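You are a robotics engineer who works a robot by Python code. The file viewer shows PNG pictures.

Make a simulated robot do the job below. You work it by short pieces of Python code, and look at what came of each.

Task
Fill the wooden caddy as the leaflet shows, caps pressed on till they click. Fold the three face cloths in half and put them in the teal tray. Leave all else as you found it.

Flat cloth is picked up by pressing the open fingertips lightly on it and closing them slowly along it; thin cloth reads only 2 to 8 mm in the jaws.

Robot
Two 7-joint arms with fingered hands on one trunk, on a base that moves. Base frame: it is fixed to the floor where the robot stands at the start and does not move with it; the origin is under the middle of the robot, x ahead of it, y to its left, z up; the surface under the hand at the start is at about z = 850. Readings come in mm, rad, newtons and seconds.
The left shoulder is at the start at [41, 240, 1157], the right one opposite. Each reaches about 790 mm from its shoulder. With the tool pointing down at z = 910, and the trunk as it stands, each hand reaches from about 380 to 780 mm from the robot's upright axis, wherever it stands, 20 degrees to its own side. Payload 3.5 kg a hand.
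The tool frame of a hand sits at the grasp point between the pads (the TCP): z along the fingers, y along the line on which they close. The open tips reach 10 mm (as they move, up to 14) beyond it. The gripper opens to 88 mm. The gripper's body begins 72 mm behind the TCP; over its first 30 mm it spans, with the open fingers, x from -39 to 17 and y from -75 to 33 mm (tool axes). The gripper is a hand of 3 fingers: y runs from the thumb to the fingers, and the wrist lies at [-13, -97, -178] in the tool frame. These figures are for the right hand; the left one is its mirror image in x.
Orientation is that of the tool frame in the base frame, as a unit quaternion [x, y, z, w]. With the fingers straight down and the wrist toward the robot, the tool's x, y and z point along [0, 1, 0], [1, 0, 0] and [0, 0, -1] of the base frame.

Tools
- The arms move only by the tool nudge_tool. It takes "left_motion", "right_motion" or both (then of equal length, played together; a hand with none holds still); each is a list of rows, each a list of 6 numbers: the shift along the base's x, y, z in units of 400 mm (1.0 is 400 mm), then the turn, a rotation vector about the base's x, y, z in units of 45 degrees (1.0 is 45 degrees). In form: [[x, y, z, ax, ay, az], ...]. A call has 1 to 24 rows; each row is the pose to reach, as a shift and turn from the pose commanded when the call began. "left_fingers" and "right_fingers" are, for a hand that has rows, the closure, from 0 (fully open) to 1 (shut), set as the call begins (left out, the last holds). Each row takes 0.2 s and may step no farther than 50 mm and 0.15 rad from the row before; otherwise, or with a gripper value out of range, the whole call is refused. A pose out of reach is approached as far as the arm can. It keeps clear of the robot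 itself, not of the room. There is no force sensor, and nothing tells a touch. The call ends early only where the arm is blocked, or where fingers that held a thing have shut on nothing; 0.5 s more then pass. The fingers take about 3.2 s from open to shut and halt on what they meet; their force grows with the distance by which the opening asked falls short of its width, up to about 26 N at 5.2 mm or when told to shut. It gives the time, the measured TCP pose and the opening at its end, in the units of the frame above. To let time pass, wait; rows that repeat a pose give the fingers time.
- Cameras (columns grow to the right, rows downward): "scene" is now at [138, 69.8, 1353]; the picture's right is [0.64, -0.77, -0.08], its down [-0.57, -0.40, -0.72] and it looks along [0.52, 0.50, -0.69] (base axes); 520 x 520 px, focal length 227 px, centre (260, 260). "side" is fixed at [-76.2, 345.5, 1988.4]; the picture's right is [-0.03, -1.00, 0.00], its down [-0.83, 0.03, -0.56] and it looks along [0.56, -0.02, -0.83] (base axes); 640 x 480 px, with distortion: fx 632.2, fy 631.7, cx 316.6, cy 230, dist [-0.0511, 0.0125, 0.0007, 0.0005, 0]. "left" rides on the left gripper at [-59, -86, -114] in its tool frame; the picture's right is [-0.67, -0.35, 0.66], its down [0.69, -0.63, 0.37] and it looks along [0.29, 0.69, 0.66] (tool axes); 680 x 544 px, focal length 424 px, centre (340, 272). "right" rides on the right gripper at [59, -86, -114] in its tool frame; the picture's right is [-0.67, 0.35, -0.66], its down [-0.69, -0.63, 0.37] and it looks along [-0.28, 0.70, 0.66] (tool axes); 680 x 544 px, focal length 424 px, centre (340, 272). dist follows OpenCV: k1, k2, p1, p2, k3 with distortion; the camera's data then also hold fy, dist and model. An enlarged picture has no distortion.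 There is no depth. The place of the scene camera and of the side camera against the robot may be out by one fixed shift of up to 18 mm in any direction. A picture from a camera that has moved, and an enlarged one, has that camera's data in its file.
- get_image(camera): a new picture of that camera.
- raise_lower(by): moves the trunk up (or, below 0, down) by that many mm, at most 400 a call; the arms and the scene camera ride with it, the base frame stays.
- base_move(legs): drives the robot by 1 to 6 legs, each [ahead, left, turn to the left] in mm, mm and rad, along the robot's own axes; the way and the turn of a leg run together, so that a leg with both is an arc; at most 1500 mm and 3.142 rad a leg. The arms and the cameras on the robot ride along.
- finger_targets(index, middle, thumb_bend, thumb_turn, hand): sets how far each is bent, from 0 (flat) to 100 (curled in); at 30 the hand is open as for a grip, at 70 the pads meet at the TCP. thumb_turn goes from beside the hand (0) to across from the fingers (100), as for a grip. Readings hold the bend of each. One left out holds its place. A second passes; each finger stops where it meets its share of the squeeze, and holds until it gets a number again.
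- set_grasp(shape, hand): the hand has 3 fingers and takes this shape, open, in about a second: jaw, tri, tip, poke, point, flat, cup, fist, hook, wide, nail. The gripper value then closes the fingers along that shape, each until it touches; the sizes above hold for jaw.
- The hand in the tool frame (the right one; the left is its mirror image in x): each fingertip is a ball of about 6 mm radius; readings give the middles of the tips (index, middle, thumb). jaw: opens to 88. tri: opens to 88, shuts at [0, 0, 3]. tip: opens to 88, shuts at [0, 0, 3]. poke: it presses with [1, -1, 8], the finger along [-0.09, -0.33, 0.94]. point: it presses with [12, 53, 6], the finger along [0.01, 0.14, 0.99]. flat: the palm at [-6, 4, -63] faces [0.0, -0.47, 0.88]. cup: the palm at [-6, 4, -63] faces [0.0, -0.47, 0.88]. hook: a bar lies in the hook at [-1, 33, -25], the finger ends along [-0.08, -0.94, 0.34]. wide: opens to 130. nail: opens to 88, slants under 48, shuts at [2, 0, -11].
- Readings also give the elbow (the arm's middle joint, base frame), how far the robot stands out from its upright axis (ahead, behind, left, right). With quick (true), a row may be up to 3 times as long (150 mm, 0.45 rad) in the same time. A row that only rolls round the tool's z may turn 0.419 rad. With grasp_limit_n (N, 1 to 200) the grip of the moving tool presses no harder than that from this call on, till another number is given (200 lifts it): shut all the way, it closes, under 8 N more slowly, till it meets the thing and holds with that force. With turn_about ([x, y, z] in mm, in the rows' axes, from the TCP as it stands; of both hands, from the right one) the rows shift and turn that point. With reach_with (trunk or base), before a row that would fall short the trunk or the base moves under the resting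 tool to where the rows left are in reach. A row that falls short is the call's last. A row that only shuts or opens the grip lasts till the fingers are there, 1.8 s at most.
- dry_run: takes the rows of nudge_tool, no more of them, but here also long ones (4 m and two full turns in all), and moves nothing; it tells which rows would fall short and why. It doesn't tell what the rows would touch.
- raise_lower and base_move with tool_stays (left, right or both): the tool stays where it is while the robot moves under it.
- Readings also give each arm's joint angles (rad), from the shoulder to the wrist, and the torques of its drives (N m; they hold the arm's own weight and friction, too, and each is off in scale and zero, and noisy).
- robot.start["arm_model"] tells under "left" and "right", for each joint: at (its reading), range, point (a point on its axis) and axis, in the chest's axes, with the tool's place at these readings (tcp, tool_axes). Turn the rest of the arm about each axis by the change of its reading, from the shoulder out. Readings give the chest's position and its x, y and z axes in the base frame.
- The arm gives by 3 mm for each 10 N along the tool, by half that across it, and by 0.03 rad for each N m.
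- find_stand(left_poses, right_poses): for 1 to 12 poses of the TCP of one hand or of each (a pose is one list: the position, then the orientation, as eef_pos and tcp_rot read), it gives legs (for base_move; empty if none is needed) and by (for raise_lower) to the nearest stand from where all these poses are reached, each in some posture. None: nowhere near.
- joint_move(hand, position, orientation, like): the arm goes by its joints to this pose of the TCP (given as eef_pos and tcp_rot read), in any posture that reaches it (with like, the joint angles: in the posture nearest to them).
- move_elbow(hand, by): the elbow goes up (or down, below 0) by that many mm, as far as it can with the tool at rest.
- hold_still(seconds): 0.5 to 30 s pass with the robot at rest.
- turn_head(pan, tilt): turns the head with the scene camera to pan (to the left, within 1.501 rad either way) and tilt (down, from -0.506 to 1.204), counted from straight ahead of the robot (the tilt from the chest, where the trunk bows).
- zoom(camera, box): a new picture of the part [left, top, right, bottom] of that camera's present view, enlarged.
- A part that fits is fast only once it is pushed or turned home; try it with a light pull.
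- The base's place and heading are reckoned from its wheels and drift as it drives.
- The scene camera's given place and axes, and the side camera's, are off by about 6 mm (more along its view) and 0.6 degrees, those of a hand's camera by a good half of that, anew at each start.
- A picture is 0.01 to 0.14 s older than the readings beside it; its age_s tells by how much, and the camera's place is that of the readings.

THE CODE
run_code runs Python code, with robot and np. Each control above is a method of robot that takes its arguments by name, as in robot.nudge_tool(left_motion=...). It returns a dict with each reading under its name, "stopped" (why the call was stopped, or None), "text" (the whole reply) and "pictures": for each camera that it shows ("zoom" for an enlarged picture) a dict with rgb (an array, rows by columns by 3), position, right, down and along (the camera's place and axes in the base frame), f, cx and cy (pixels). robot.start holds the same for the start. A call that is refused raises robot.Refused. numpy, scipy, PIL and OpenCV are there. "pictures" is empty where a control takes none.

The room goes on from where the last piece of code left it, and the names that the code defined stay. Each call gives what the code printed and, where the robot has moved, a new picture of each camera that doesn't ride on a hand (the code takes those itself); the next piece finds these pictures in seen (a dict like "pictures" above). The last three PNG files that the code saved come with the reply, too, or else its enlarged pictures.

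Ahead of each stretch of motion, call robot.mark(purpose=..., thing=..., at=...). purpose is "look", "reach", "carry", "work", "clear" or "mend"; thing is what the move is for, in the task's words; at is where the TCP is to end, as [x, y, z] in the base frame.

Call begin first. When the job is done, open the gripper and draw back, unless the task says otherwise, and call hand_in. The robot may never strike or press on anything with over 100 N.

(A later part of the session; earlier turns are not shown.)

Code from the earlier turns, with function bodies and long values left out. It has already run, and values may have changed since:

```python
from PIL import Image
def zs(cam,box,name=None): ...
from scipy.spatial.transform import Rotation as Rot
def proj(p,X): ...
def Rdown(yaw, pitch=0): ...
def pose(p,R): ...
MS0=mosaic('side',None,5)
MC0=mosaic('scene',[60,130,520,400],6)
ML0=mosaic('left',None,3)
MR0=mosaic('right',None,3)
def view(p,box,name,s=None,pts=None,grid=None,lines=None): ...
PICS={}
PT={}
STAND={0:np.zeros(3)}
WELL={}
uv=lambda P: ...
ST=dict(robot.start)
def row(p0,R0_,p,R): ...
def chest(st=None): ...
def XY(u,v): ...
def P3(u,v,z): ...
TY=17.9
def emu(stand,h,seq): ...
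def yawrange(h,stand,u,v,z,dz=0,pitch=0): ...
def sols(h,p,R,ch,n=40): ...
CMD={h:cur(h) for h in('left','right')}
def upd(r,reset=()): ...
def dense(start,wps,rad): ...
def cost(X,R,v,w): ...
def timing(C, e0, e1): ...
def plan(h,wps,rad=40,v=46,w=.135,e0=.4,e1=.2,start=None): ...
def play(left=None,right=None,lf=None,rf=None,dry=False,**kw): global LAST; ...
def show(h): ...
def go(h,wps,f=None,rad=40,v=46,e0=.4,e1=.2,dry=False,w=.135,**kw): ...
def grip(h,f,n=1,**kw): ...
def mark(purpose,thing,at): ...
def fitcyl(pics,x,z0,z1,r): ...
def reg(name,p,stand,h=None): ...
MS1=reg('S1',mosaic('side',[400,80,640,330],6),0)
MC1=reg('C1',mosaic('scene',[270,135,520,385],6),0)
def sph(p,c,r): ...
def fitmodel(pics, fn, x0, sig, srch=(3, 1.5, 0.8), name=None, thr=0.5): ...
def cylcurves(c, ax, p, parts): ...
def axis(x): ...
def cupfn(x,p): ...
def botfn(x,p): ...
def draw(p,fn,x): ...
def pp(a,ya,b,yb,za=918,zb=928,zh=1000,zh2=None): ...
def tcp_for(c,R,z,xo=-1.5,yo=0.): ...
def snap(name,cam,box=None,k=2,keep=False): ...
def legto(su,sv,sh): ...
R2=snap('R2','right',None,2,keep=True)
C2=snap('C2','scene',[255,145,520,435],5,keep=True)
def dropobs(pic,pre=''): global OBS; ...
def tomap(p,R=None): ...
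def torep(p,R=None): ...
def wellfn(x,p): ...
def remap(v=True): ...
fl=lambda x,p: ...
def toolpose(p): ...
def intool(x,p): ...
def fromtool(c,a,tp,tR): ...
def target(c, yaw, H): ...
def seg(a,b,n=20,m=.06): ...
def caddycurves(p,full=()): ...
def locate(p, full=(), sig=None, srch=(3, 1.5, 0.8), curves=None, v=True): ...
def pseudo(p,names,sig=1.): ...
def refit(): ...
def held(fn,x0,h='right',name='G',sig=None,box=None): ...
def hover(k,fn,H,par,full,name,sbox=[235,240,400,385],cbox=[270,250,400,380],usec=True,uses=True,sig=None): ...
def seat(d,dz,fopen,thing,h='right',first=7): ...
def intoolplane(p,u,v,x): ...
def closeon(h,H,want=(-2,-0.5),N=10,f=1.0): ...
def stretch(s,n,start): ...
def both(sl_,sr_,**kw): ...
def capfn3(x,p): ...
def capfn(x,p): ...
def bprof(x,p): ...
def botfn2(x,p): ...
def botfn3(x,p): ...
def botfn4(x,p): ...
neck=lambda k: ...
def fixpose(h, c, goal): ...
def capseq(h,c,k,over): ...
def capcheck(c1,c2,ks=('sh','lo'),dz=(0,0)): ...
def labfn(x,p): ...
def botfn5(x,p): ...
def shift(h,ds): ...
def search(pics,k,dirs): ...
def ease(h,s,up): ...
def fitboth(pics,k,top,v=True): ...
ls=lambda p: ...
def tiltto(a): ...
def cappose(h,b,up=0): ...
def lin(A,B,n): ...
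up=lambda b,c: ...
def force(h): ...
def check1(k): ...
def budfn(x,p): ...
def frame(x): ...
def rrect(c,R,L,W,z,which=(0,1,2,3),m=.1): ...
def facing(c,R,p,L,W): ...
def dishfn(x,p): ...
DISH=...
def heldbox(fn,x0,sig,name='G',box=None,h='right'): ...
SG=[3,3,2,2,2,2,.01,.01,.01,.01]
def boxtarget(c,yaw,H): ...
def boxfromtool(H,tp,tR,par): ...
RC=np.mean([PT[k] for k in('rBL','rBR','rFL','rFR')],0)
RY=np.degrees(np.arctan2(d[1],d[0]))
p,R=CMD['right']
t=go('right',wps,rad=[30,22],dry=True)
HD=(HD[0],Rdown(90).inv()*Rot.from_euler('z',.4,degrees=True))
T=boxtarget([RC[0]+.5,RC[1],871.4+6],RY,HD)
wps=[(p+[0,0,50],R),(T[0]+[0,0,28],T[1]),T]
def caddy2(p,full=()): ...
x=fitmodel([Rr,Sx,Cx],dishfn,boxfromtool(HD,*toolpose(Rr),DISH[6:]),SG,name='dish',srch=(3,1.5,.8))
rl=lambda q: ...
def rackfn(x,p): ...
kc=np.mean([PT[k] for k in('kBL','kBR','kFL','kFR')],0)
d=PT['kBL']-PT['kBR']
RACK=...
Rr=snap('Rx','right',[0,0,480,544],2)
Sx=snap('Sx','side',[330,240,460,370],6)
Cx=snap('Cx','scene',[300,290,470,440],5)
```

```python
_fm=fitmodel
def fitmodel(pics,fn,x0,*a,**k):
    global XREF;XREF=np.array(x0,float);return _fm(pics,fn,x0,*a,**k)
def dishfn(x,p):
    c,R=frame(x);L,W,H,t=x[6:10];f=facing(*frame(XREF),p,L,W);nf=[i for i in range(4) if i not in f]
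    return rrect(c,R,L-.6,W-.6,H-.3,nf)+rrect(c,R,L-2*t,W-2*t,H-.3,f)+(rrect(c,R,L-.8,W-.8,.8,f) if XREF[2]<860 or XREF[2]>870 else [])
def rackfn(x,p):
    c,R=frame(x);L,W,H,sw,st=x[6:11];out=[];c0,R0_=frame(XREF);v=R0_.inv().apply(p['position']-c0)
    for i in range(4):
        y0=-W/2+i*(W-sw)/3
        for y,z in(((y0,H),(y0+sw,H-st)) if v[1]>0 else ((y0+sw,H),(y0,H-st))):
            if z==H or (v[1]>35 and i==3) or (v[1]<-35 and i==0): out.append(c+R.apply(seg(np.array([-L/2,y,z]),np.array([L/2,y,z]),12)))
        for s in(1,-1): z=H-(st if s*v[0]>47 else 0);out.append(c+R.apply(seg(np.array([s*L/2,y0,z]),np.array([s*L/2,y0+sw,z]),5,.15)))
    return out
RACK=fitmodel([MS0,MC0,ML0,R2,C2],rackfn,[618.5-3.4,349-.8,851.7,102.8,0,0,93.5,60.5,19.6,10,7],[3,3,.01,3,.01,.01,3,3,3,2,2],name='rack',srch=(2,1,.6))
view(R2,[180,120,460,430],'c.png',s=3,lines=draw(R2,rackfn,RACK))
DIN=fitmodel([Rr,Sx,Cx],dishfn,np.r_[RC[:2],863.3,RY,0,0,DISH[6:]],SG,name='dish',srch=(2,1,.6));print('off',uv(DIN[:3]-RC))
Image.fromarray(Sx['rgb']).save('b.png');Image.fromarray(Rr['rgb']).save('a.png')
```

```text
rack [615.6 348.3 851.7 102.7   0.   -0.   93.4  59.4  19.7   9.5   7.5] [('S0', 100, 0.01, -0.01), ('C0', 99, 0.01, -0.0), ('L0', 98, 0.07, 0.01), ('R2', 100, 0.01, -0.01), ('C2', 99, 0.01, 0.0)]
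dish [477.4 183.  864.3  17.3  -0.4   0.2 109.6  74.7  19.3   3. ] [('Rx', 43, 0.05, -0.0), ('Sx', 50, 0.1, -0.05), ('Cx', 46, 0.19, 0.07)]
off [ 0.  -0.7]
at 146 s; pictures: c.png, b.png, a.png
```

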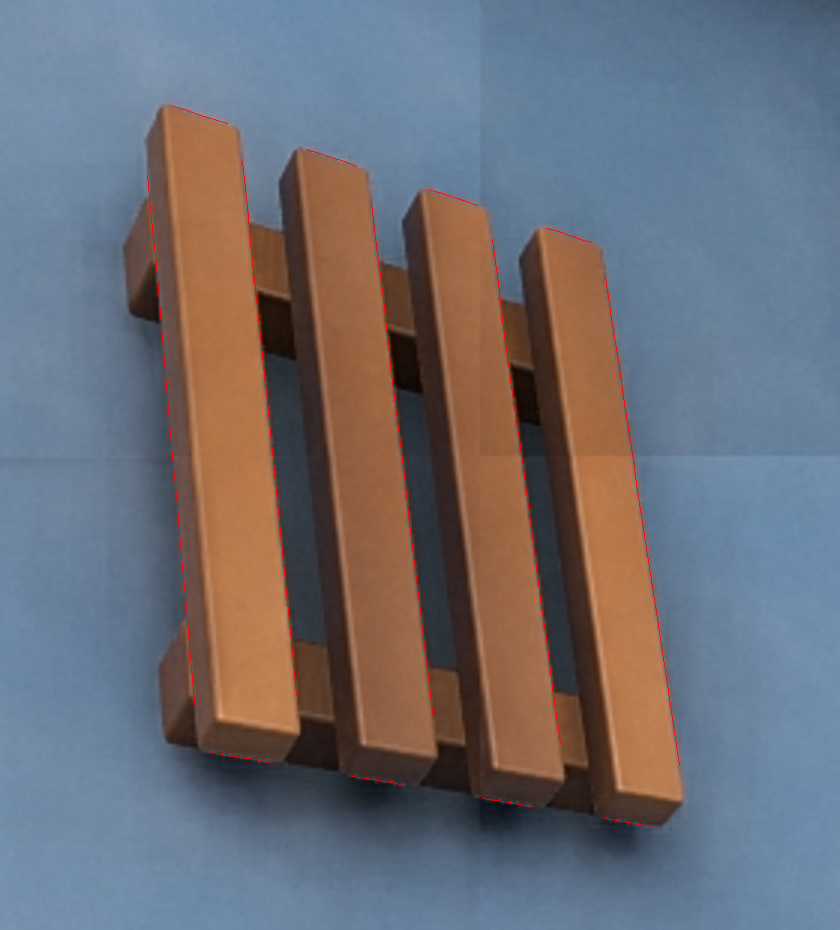

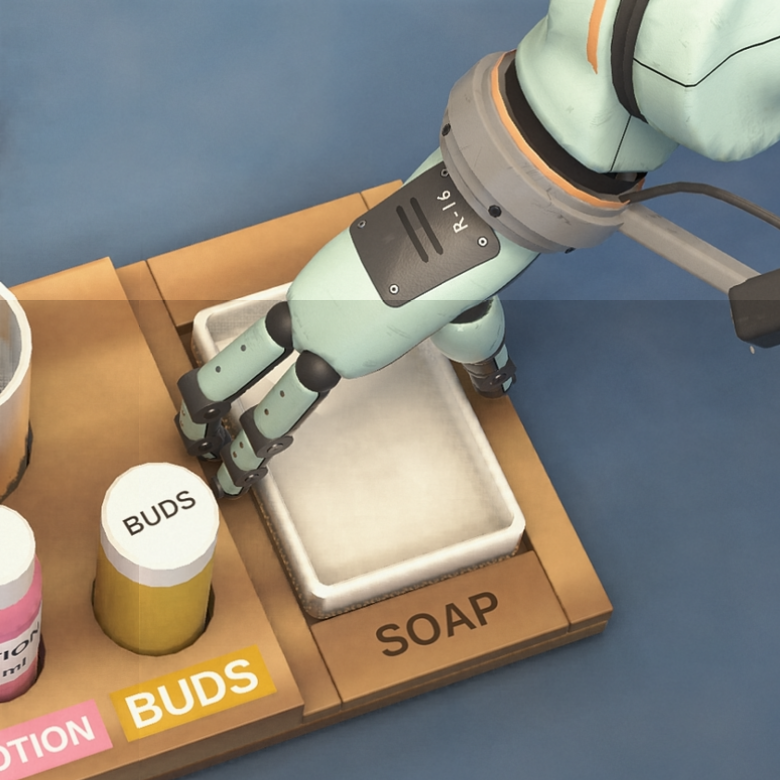

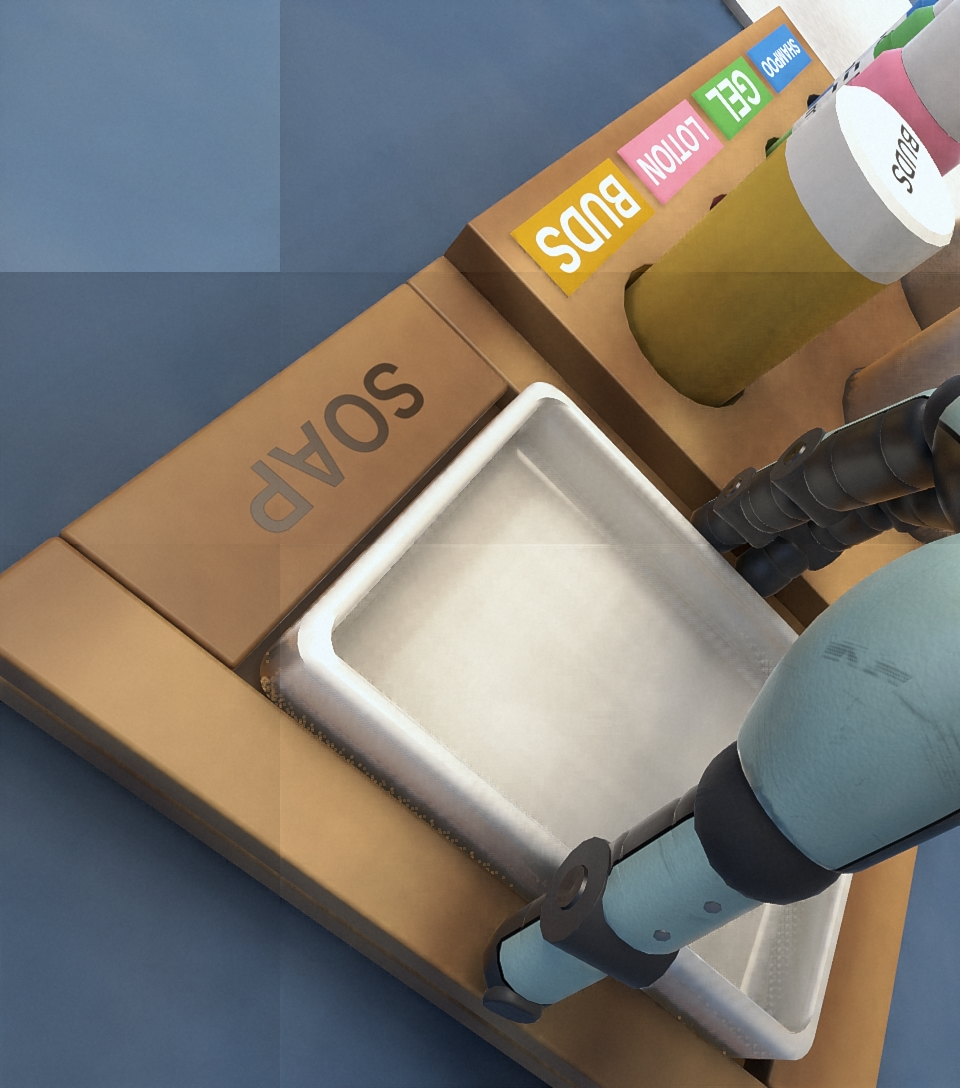

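```python
p,R0_=CMD['right'];R=Rdown(RACK[3]-90);g,R=torep(tcp_for(RACK,R,851.7+19.0,-1.0,0),R)
wps=[(p+[0,0,62],R0_),(P3(630,45,962),Rdown(TY+35)),(g+[0,0,60],R),(g,R)]
t=go('right',wps,rad=[30,45,35],dry=True);print(t);assert 'every row' in t
mark('reach','soap rack',g)
go('right',wps,rad=[30,45,35],e0=.2)
x,HK,p=heldbox(rackfn,RACK,[3,3,.3,2,.01,.01]+[.01]*5);view(p,[0,0,960,888],'a.png',s=1,lines=draw(p,rackfn,x))
zs('side',[270,190,400,320],'b.png')
```

```text
every row is in reach
right fingertips at the last pose, as now bent (base frame): [[654.0, 370.0, 868.0], [658.0, 356.0, 868.0], [563.0, 343.0, 869.0]]
right t 150.2 pos [610.4 354.5 870.6] err [ 0.3 -0.2 -0.1] rot err [0.2 0.  0.1] w 79.7 q [1.618, 0.037, -1.48, 0.799, 1.314, -1.408, 1.873] elbow [467.0, 41.0, 1118.0] tips [[4.8, 47.0, 3.3], [-9.2, 47.3, 3.4], [0.5, -47.7, 2.2]]
G [616.1 347.4 851.3 102.7   0.   -0.   93.4  59.4  19.7   9.5   7.5] [('G', 82, 0.07, 0.02)]
in tool [-1.8  0.1 19.3] [179.9  -0.   -0.2]
at 150 s; pictures: scene, side, a.png, b.png
```

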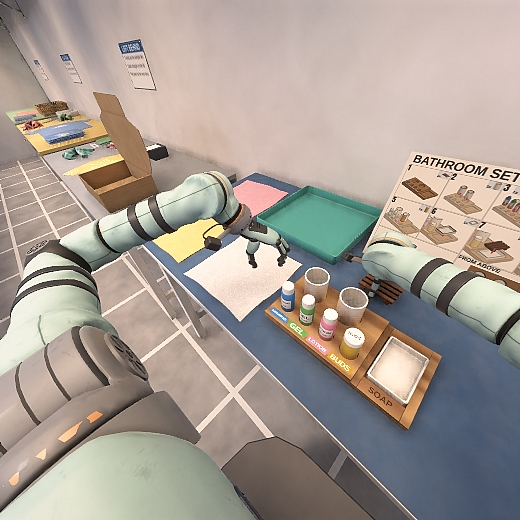

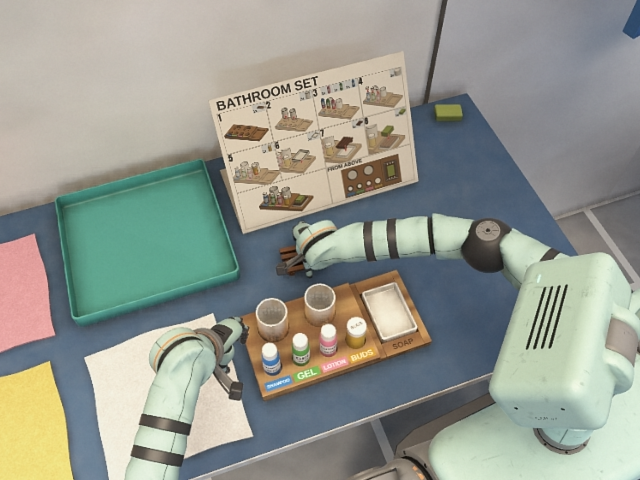

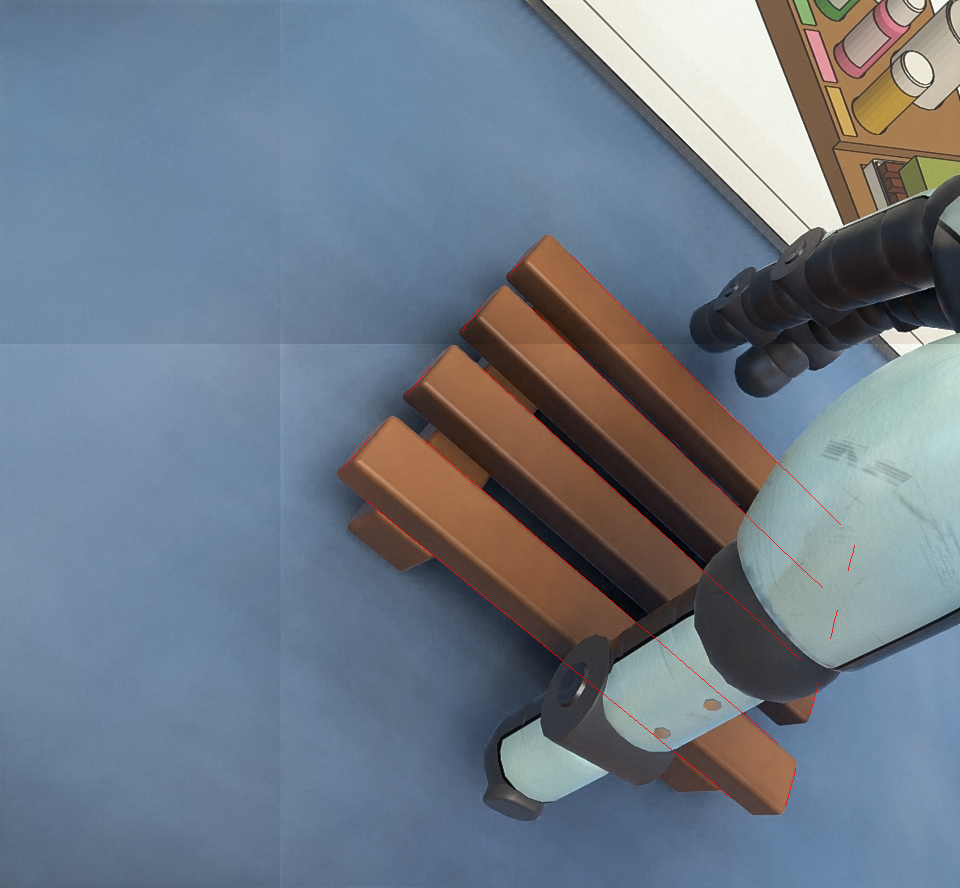

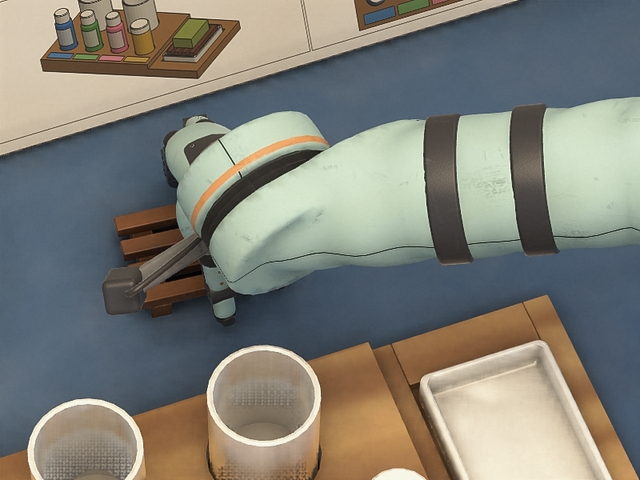

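```python
p,R=CMD['right'];play(right=[(p+R.apply([-.6,0,.7]),R)],rf=1,grasp_limit_n=10);show('right')
if ST['right_gripper_width']>60: grip('right',1,grasp_limit_n=10)
x,HK,pp_=heldbox(rackfn,x,[3,3,1,2,2,2]+[.01]*5);view(pp_,[0,0,960,888],'a.png',s=1,lines=draw(pp_,rackfn,x))
Cx=snap('Cx','scene',[300,290,470,440],5);locate(Cx,curves=caddy2);Sx=snap('Sx','side',[330,240,460,370],6)
DIN=fitmodel([Sx,Cx],dishfn,DIN,SG,name='dish',srch=(2,1,.6))
T=boxtarget([DIN[0],DIN[1],883+6],DIN[3]+180,HK);p,R=CMD['right'];print(T[0],T[1].as_matrix()[:,1])
wps=[(p+[0,0,70],R),(P3(640,35,958),Rdown(TY+35)),(T[0]+[0,0,32],T[1]),T]
t=go('right',wps,rad=[35,45,22],dry=True);print(t)
```

```text
right t 151.9 pos [610.5 354.5 869.8] err [ 0.3  0.4 -0.2] rot err [0.2 0.  0.1] w 54.6 q [1.616, 0.037, -1.48, 0.798, 1.312, -1.407, 1.871] elbow [467.0, 41.0, 1118.0] tips [[5.9, 32.9, 2.7], [-9.0, 32.8, 3.5], [0.0, -35.1, 2.8]]
G [616.7 348.  851.6 103.4   0.1  -0.9  93.4  59.4  19.7   9.5   7.5] [('G', 79, 0.08, 0.01)]
in tool [-1.4  0.6 18.2] [-179.4   -0.1    0.7]
Cx [ 0.1  0.1 -0.4  1.3  0.4  0.7] [('Cx', 340, 0.12, -0.0)]
dish [478.5 182.8 862.1  17.3  -0.2   0.4 109.6  74.7  19.3   3. ] [('Sx', 64, 0.1, 0.01), ('Cx', 48, 0.11, -0.01)]
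[473.9 185.3 907.2] [-0.3  1.   0. ]
every row is in reach
right fingertips at the last pose, as now bent (base frame): [[459.0, 215.0, 904.0], [473.0, 219.0, 904.0], [484.0, 152.0, 904.0]]
at 152 s; pictures: scene, side, a.png
```

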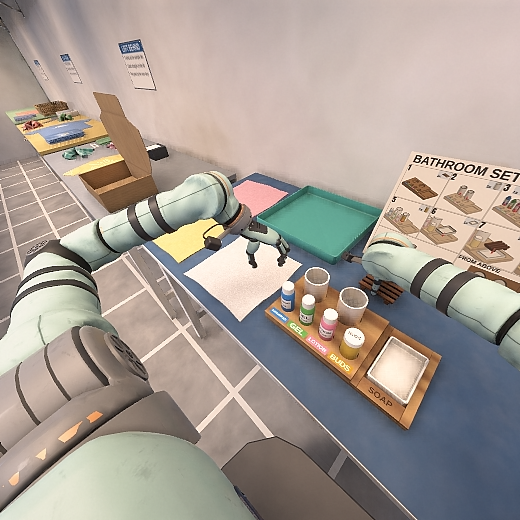

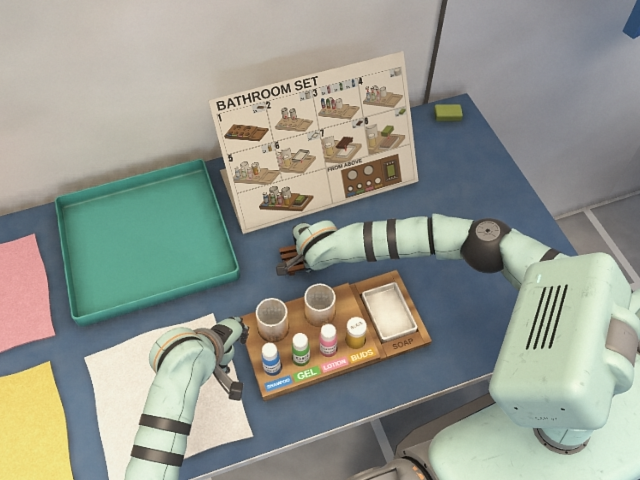

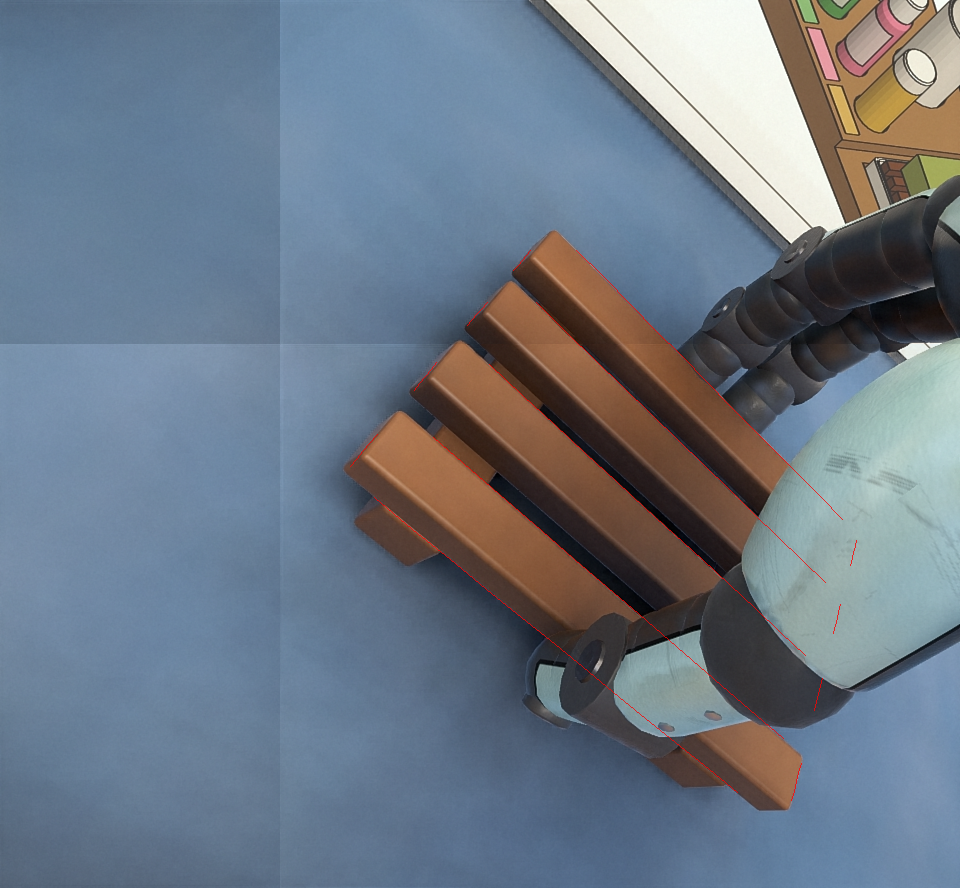

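```python
mark('carry','soap rack',T[0]-[0,0,16])
go('right',wps,rad=[35,45,22],e0=.15,v=40)
Rr=snap('Rx','right',[0,0,480,544],2);Sx=snap('Sx','side',[330,240,460,370],6);Cx=snap('Cx','scene',[300,290,470,440],5)
for q in(Rr,Cx): locate(q,curves=caddy2,v=False)
x=fitmodel([Rr,Sx,Cx],rackfn,boxfromtool(HK,*toolpose(Rr),RACK[6:]),[3,3,2,2,2,2]+[.01]*5,name='rack',srch=(2,1,.6));print('off',uv(x[:3]-DIN[:3]),x[3]-DIN[3])
view(Rr,[0,0,960,1088],'a.png',s=.9,lines=draw(Rr,rackfn,x));view(Sx,[0,0,780,780],'b.png',s=1,lines=draw(Sx,rackfn,x))
```

```text
right t 155.8 pos [473.8 184.9 907.6] err [-0.1 -0.4  0.4] rot err [ 0.2 -0.1 -0. ] w 54.9 q [1.384, 0.84, -1.33, 1.962, 1.669, -0.927, 0.176] elbow [554.0, -189.0, 1128.0] tips [[4.9, 33.3, 3.2], [-10.0, 33.1, 2.5], [0.2, -34.5, 2.7]]
rack [ 479.4  181.   888.9 -163.4   -0.2    1.9   93.4   59.4   19.7    9.5
    7.5] [('Rx', 84, 0.1, 0.03), ('Sx', 77, 0.21, 0.02), ('Cx', 90, 0.51, -0.42)]
off [ 0.3 -2. ] -180.66166942304983
at 156 s; pictures: scene, side, a.png, b.png
```

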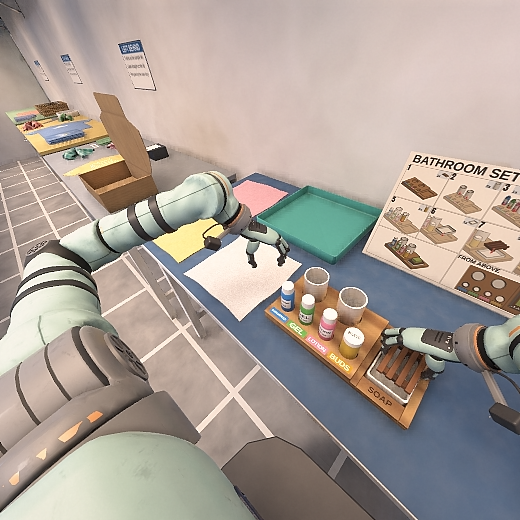

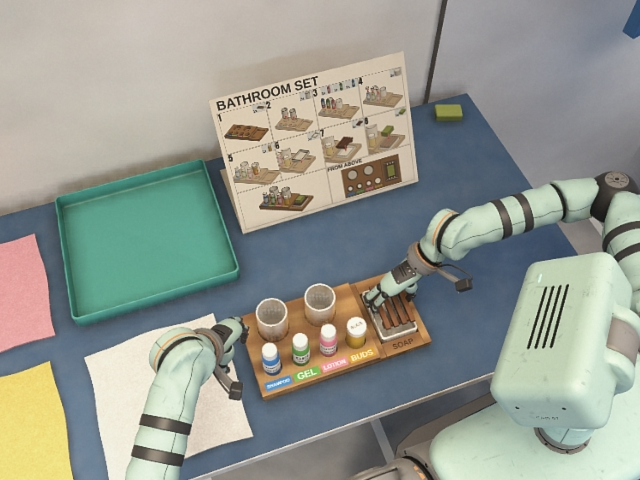

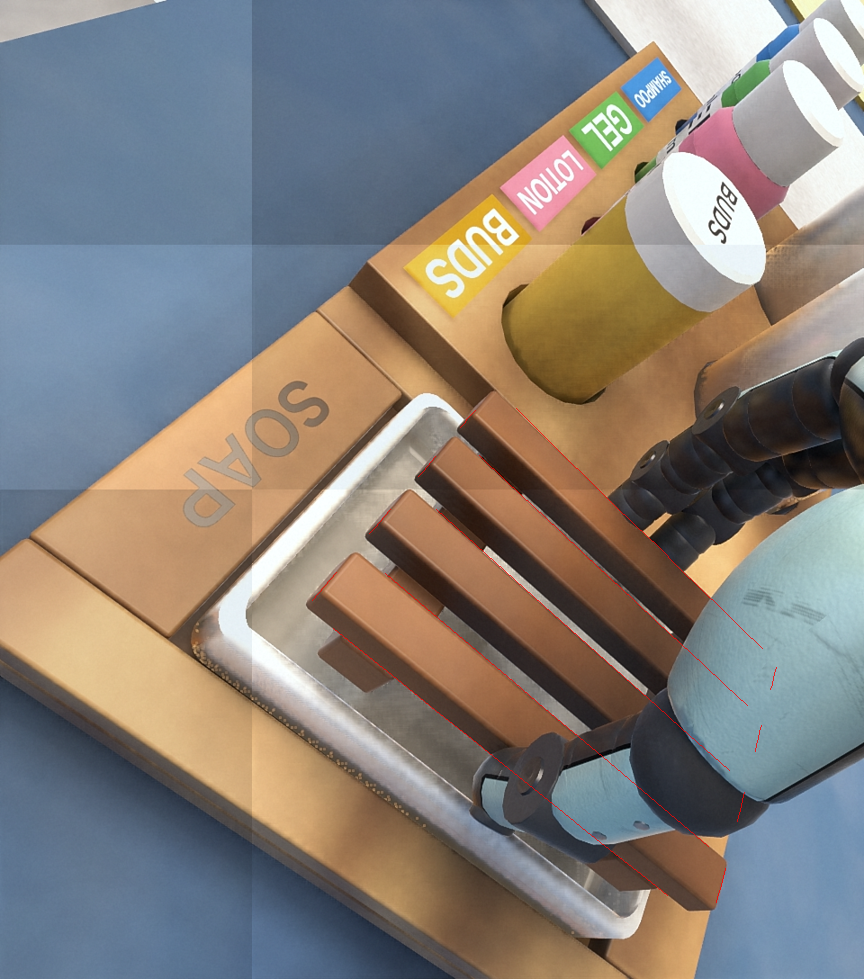

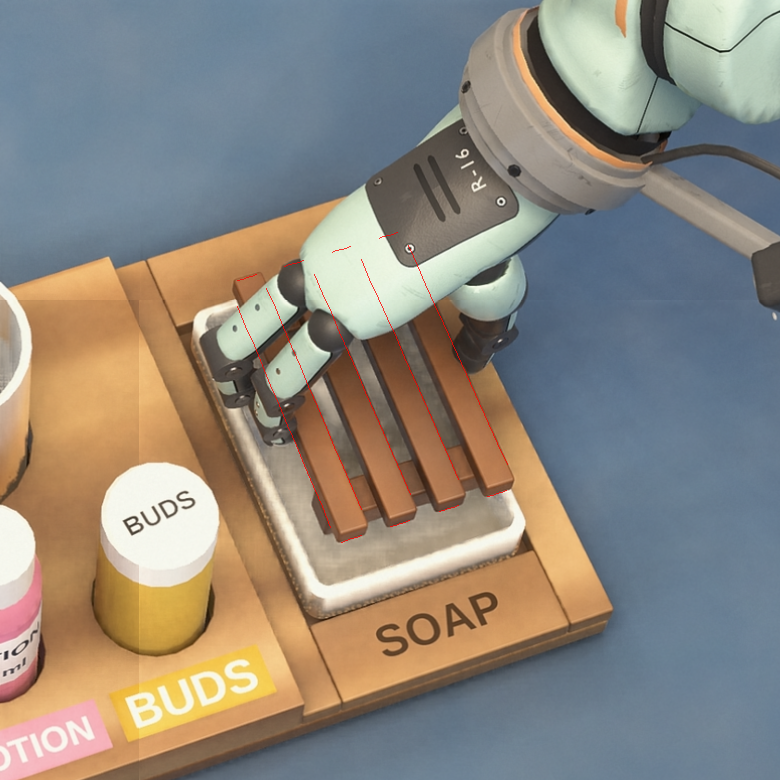

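```python
ok=seat(XY(-.5,2.0),15.6,0.24,'soap rack',first=4)
Rr=snap('Rx','right',[0,0,480,544],2);Sx=snap('Sx','side',[330,240,460,370],6)
locate(Rr,curves=caddy2,v=False)
RIN=fitmodel([Rr,Sx],rackfn,np.r_[DIN[:2],867,x[3],0,0,RACK[6:]],[3,3,3,2,2,2]+[.01]*5,name='rack',srch=(3,1.5,.6));print('off',uv(RIN[:3]-DIN[:3]))
view(Rr,[0,0,960,1088],'a.png',s=.9,lines=draw(Rr,rackfn,RIN));view(Sx,[0,0,780,780],'b.png',s=1)
def soapfn(x,p):
    c,R=frame(x);L,W,H=x[6:9];f=facing(*frame(XREF),p,L,W);nf=[i for i in range(4) if i not in f]
    return rrect(c,R,L-2,W-2,H-1,nf,m=.15)+rrect(c,R,L-2,W-2,1,f,m=.15)
SOAP=fitmodel([MS1,MC1,MR0,PICS['R4']],soapfn,[1021,-16,851.7,88,0,0,68,42,22],[5,5,.01,4,.01,.01,5,5,5],name='soap',srch=(4,2,1))
view(MS1,[170,100,420,280],'c.png',s=4,lines=draw(MS1,soapfn,SOAP));print(uv(SOAP))
```

```text
right t 156.9 pos [473.3 186.8 892. ] err [ 0.5 -0.3  0.4] rot err [ 0.2 -0.1 -0. ] w 54.9 q [1.354, 0.819, -1.342, 1.941, 1.63, -0.909, 0.166] elbow [552.0, -186.0, 1117.0] tips [[4.9, 33.3, 3.2], [-10.0, 33.1, 2.5], [0.2, -34.5, 2.7]]
right t 158.1 pos [473.4 186.7 891.8] err [ 0.6 -0.4  0.2] rot err [ 0.2 -0.1 -0. ] w 66.2 q [1.354, 0.819, -1.342, 1.941, 1.63, -0.909, 0.168] elbow [552.0, -186.0, 1117.0] tips [[5.3, 39.3, 4.0], [-10.1, 39.0, 2.7], [-0.3, -39.9, 2.7]]
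rack [ 477.6  181.5  867.9 -163.5    0.5   -1.3   93.4   59.4   19.7    9.5
    7.5] [('Rx', 66, 0.16, 0.02), ('Sx', 72, 0.09, -0.03)]
off [-1.2 -0.9]
soap [1025.3  -17.9  851.7   88.9   -0.    -0.    68.4   45.9   21.9] [('S1', 61, 0.34, -0.04), ('C1', 62, 0.16, -0.03), ('R0', 63, 0.11, 0.04), ('R4', 31, 0.27, 0.06)]
[ 970.1 -332.4]
at 158 s; pictures: scene, side, a.png, b.png, c.png
```

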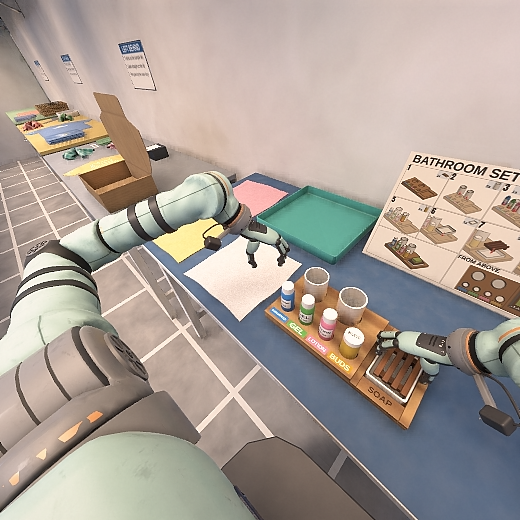

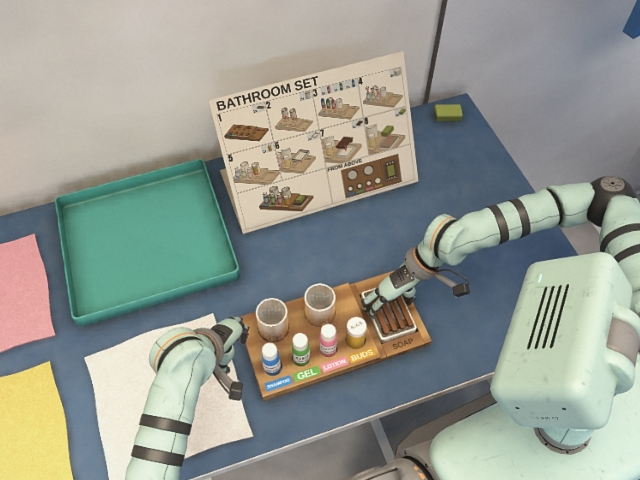

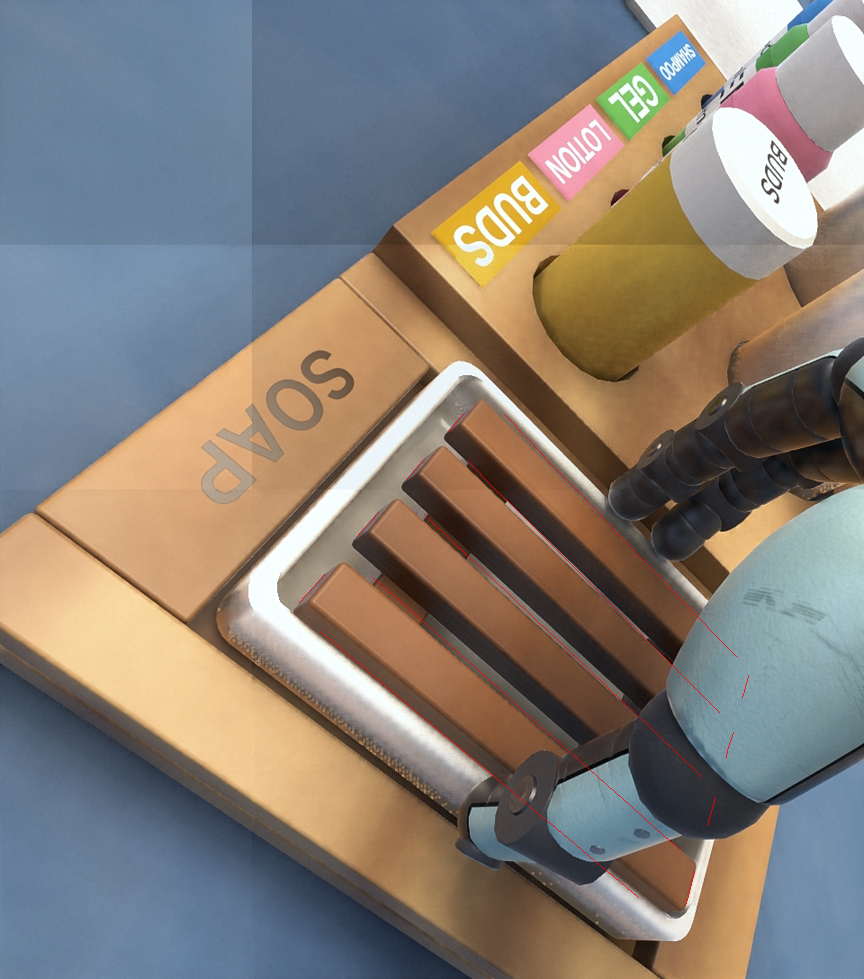

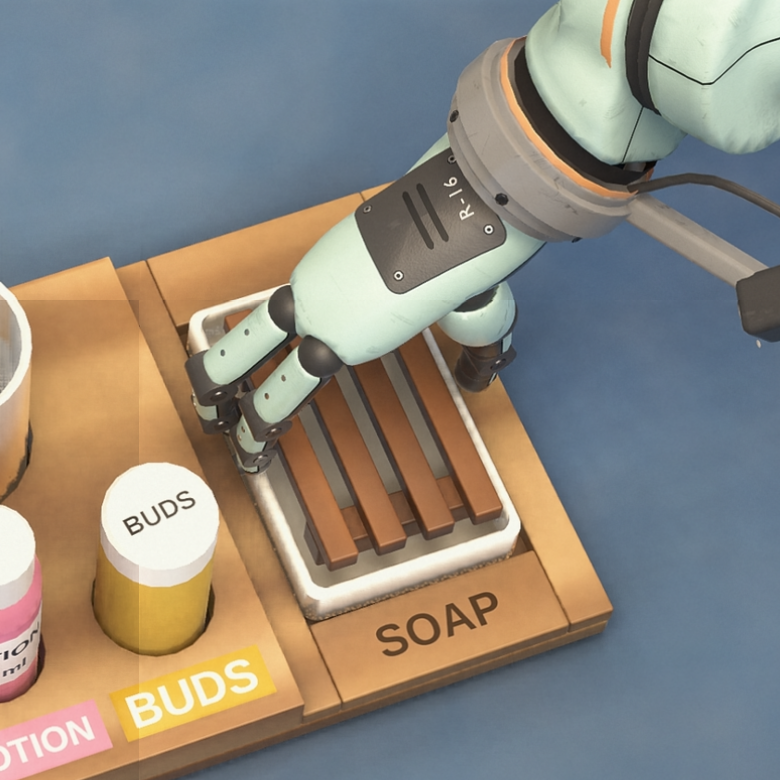

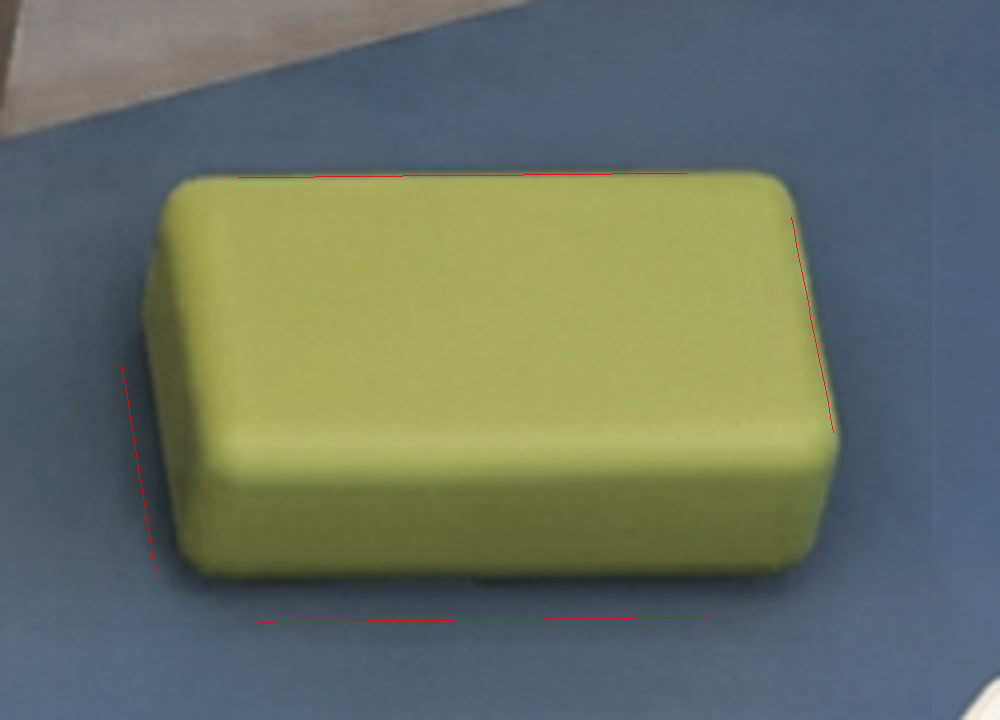

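```python
SOAP=fitmodel([MS1,MC1,MR0,PICS['R4']],soapfn,[1028,-19,851.7,88.9,0,0,66,40,22],[3,3,.01,4,.01,.01,3,3,3],name='soap',srch=(1.5,1))
view(MS1,[170,100,420,280],'c.png',s=3,lines=draw(MS1,soapfn,SOAP));print(uv(SOAP))
def standof(r):
    x,y,t=ST['robot x, y, heading']
    if not r.get('legs'): return r['text']
    for a,l,th in r['legs']:
        x+=a*np.cos(t)-l*np.sin(t);y+=a*np.sin(t)+l*np.cos(t);t+=th
    return uv([x,y]),round(np.degrees(t)-TY),r['by']
Rs=Rdown(SOAP[3]-90);gs,Rs=torep(tcp_for(SOAP,Rs,866),Rs)
for nm,ps in [('soap',[pose(gs,Rs),pose(gs+[0,0,60],Rs)]),('high',[pose(gs+[0,0,200],Rs)]),('higher',[pose(gs+[0,0,300],Rs)]),('higher2',[pose(P3(1000,-250,1150),Rdown(TY))]),('higher3',[pose(P3(990,-200,1100),Rdown(TY))]),
  ('soap+rack',[pose(gs,Rs),pose(torep([*RIN[:2],902]),Rdown(TY+90))])]:
    print(nm,standof(robot.find_stand(right_poses=ps)))
p,R0_=CMD['right'];seq=[(*uv(p),930,90),(750,-220,930,20),(973,-334,930,-19),(973,-334,866,-19)]
for stand in[(160,-10,25),(175,-10,25),(175,-20,18),(190,-10,15),(150,-20,33)]: print(stand,emu(stand,'right',seq[2:]))
```

```text
soap [1028.7  -19.4  851.7   88.7   -0.     0.    65.3   39.1   21.9] [('S1', 64, 0.05, 0.0), ('C1', 62, 0.74, 0.41), ('R0', 64, 0.11, 0.07), ('R4', 51, 0.12, -0.12)]
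[ 972.8 -334.8]
soap (array([ 188.2, -151.9]), 35, -100.0)
high (array([ 188.2, -151.9]), 65, 0.0)
higher (array([ 188.2, -151.9]), 65, 0.0)
higher2 (array([ 188.2, -151.9]), 65, 0.0)
higher3 (array([ 188.2, -151.9]), 65, 0.0)
soap+rack (array([255.8, -70.2]), 5, -100.0)
(160, -10, 25) ok
(175, -10, 25) ok
(175, -20, 18) ok
(190, -10, 15) ok
(150, -20, 33)  row 1 (row 1: joint 4 at its end (1 is at the shoulder); short by 675.0 mm and 2.077 rad; another pos
at 158 s; pictures: scene, side, c.png
```

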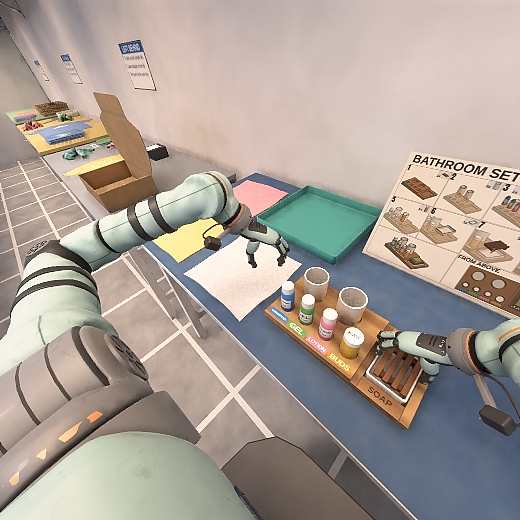

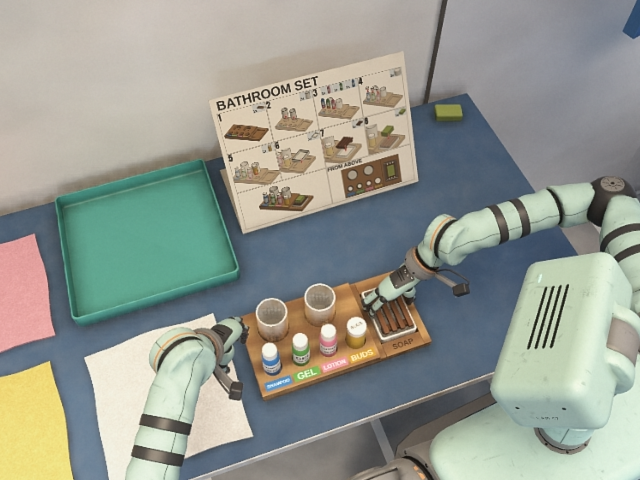

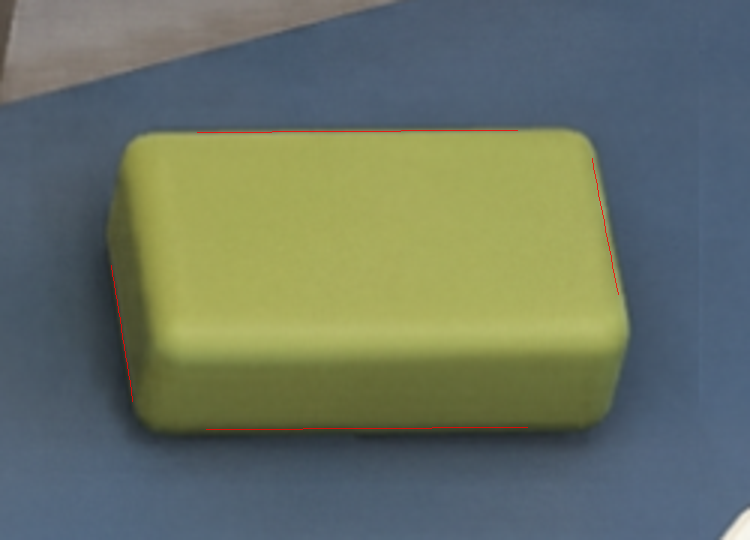

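```python
def emu(stand,h,seq,full=False):
    su,sv,sh=stand;x,y,t=ST['robot x, y, heading'];c=np.r_[XY(su,sv),0];Rz=Rot.from_euler('z',np.degrees(t)-(TY+sh),degrees=True)
    p0,R0_=CMD[h];rows=[]
    for s in seq:
        u,v,z,yaw=s[:4];pitch=s[4] if len(s)>4 else 0
        rows.append(row(p0,R0_,Rz.apply(P3(u,v,z)-c)+[x,y,0],Rz*Rdown(TY+yaw,pitch)))
    try: t=robot.dry_run(**{h+'_motion':rows})['text'].split('\n')[0]
    except robot.Refused as e: t='REF '+str(e)
    return 'ok' if 'every row' in t else t[27:(400 if full else 135)]
seq=[(750,-200,940,30),(973,-334,925,-19),(973,-334,866,-19),(973,-334,925,-19),(750,-200,940,30),(510,28,945,90),(510,28,902,90),(510,28,990,90)]
for stand in[(175,-10,25),(188,-30,20),(188,-60,20),(188,-90,18),(188,-90,24),(170,-90,26),(188,-120,18)]: print(stand,emu(stand,'right',seq))
```

```text
(175, -10, 25) ok
(188, -30, 20) ok
(188, -60, 20) ok
(188, -90, 18) ok
(188, -90, 24) ok
(170, -90, 26) ok
(188, -120, 18) ok
at 158 s; pictures: scene, side
```

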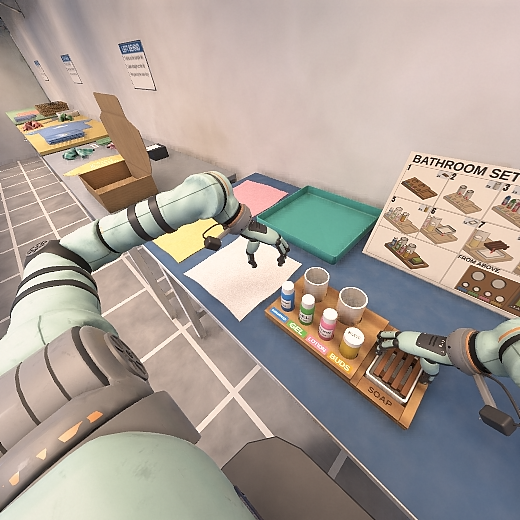

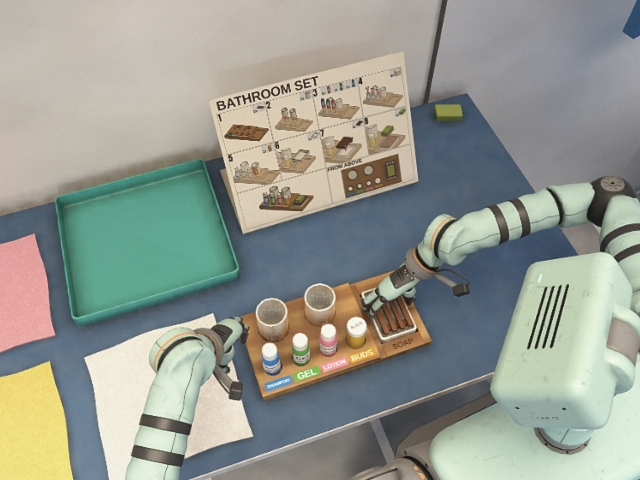

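```python
print(emu((178,-25,22),'right',seq))
p,R0_=CMD['right'];A=torep(P3(805,-305,935),Rdown(TY-12))
wps=[(p+[0,0,48],R0_),A]
t=go('right',wps,rad=35,dry=True);print(t);assert 'every row' in t
mark('reach','soap',gs)
go('right',wps,rad=35,e0=.25,e1=.4,f=.32)
leg=legto(178,-25,22);print(leg)
r=upd(robot.base_move(legs=[leg],tool_stays='right'),('left','right'));show('right');show('left');print(ST['robot x, y, heading'],uv(ST['robot x, y, heading']))
CURST=2;STAND[2]=STAND[1].copy()
R11=snap('R11','right',None,2,keep=True);C6=snap('C6','scene',None,2,keep=True)
Image.fromarray(R11['rgb']).save('a.png')
```

```text
ok
every row is in reach
right fingertips at the last pose, as now bent (base frame): [[897.0, -25.0, 931.0], [899.0, -40.0, 932.0], [819.0, -39.0, 933.0]]
right t 162.5 pos [859.6 -34.8 935. ] err [ 0.4 -0.6  0. ] rot err [-0.1  0.1  0.1] w 60.2 q [1.403, 1.051, -1.325, 1.161, 1.436, -1.107, 1.196] elbow [547.0, -244.9, 1161.0] tips [[4.5, 36.7, 4.4], [-10.4, 36.2, 3.0], [-0.6, -36.4, 1.1]]
[72.93631851703634, -33.61679671055543, 0.2893863715457375]
right t 165.5 pos [857.8 -32.5 934.4] err [0. 0. 0.] rot err [0. 0. 0.] w 60.2 q [1.183, 1.758, -1.377, 1.904, 1.276, -1.049, 1.644] elbow [619.0, -282.0, 1224.0] tips [[4.5, 36.7, 4.4], [-10.4, 36.2, 3.0], [-0.6, -36.4, 1.1]]
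left t 165.5 pos [276.5 533.1 990.3] err [0. 0. 0.] rot err [0. 0. 0.] w 46.1 q [0.204, 1.401, 0.098, 2.149, 2.005, -1.377, 0.223] elbow [-96.0, 501.0, 1107.0] tips [[-4.5, 28.4, 3.6], [9.7, 29.0, 3.6], [0.5, -29.9, 2.8]]
[174.4, 27.9, 0.707] [174.5 -27.1]
at 165 s; pictures: scene, side, a.png
```

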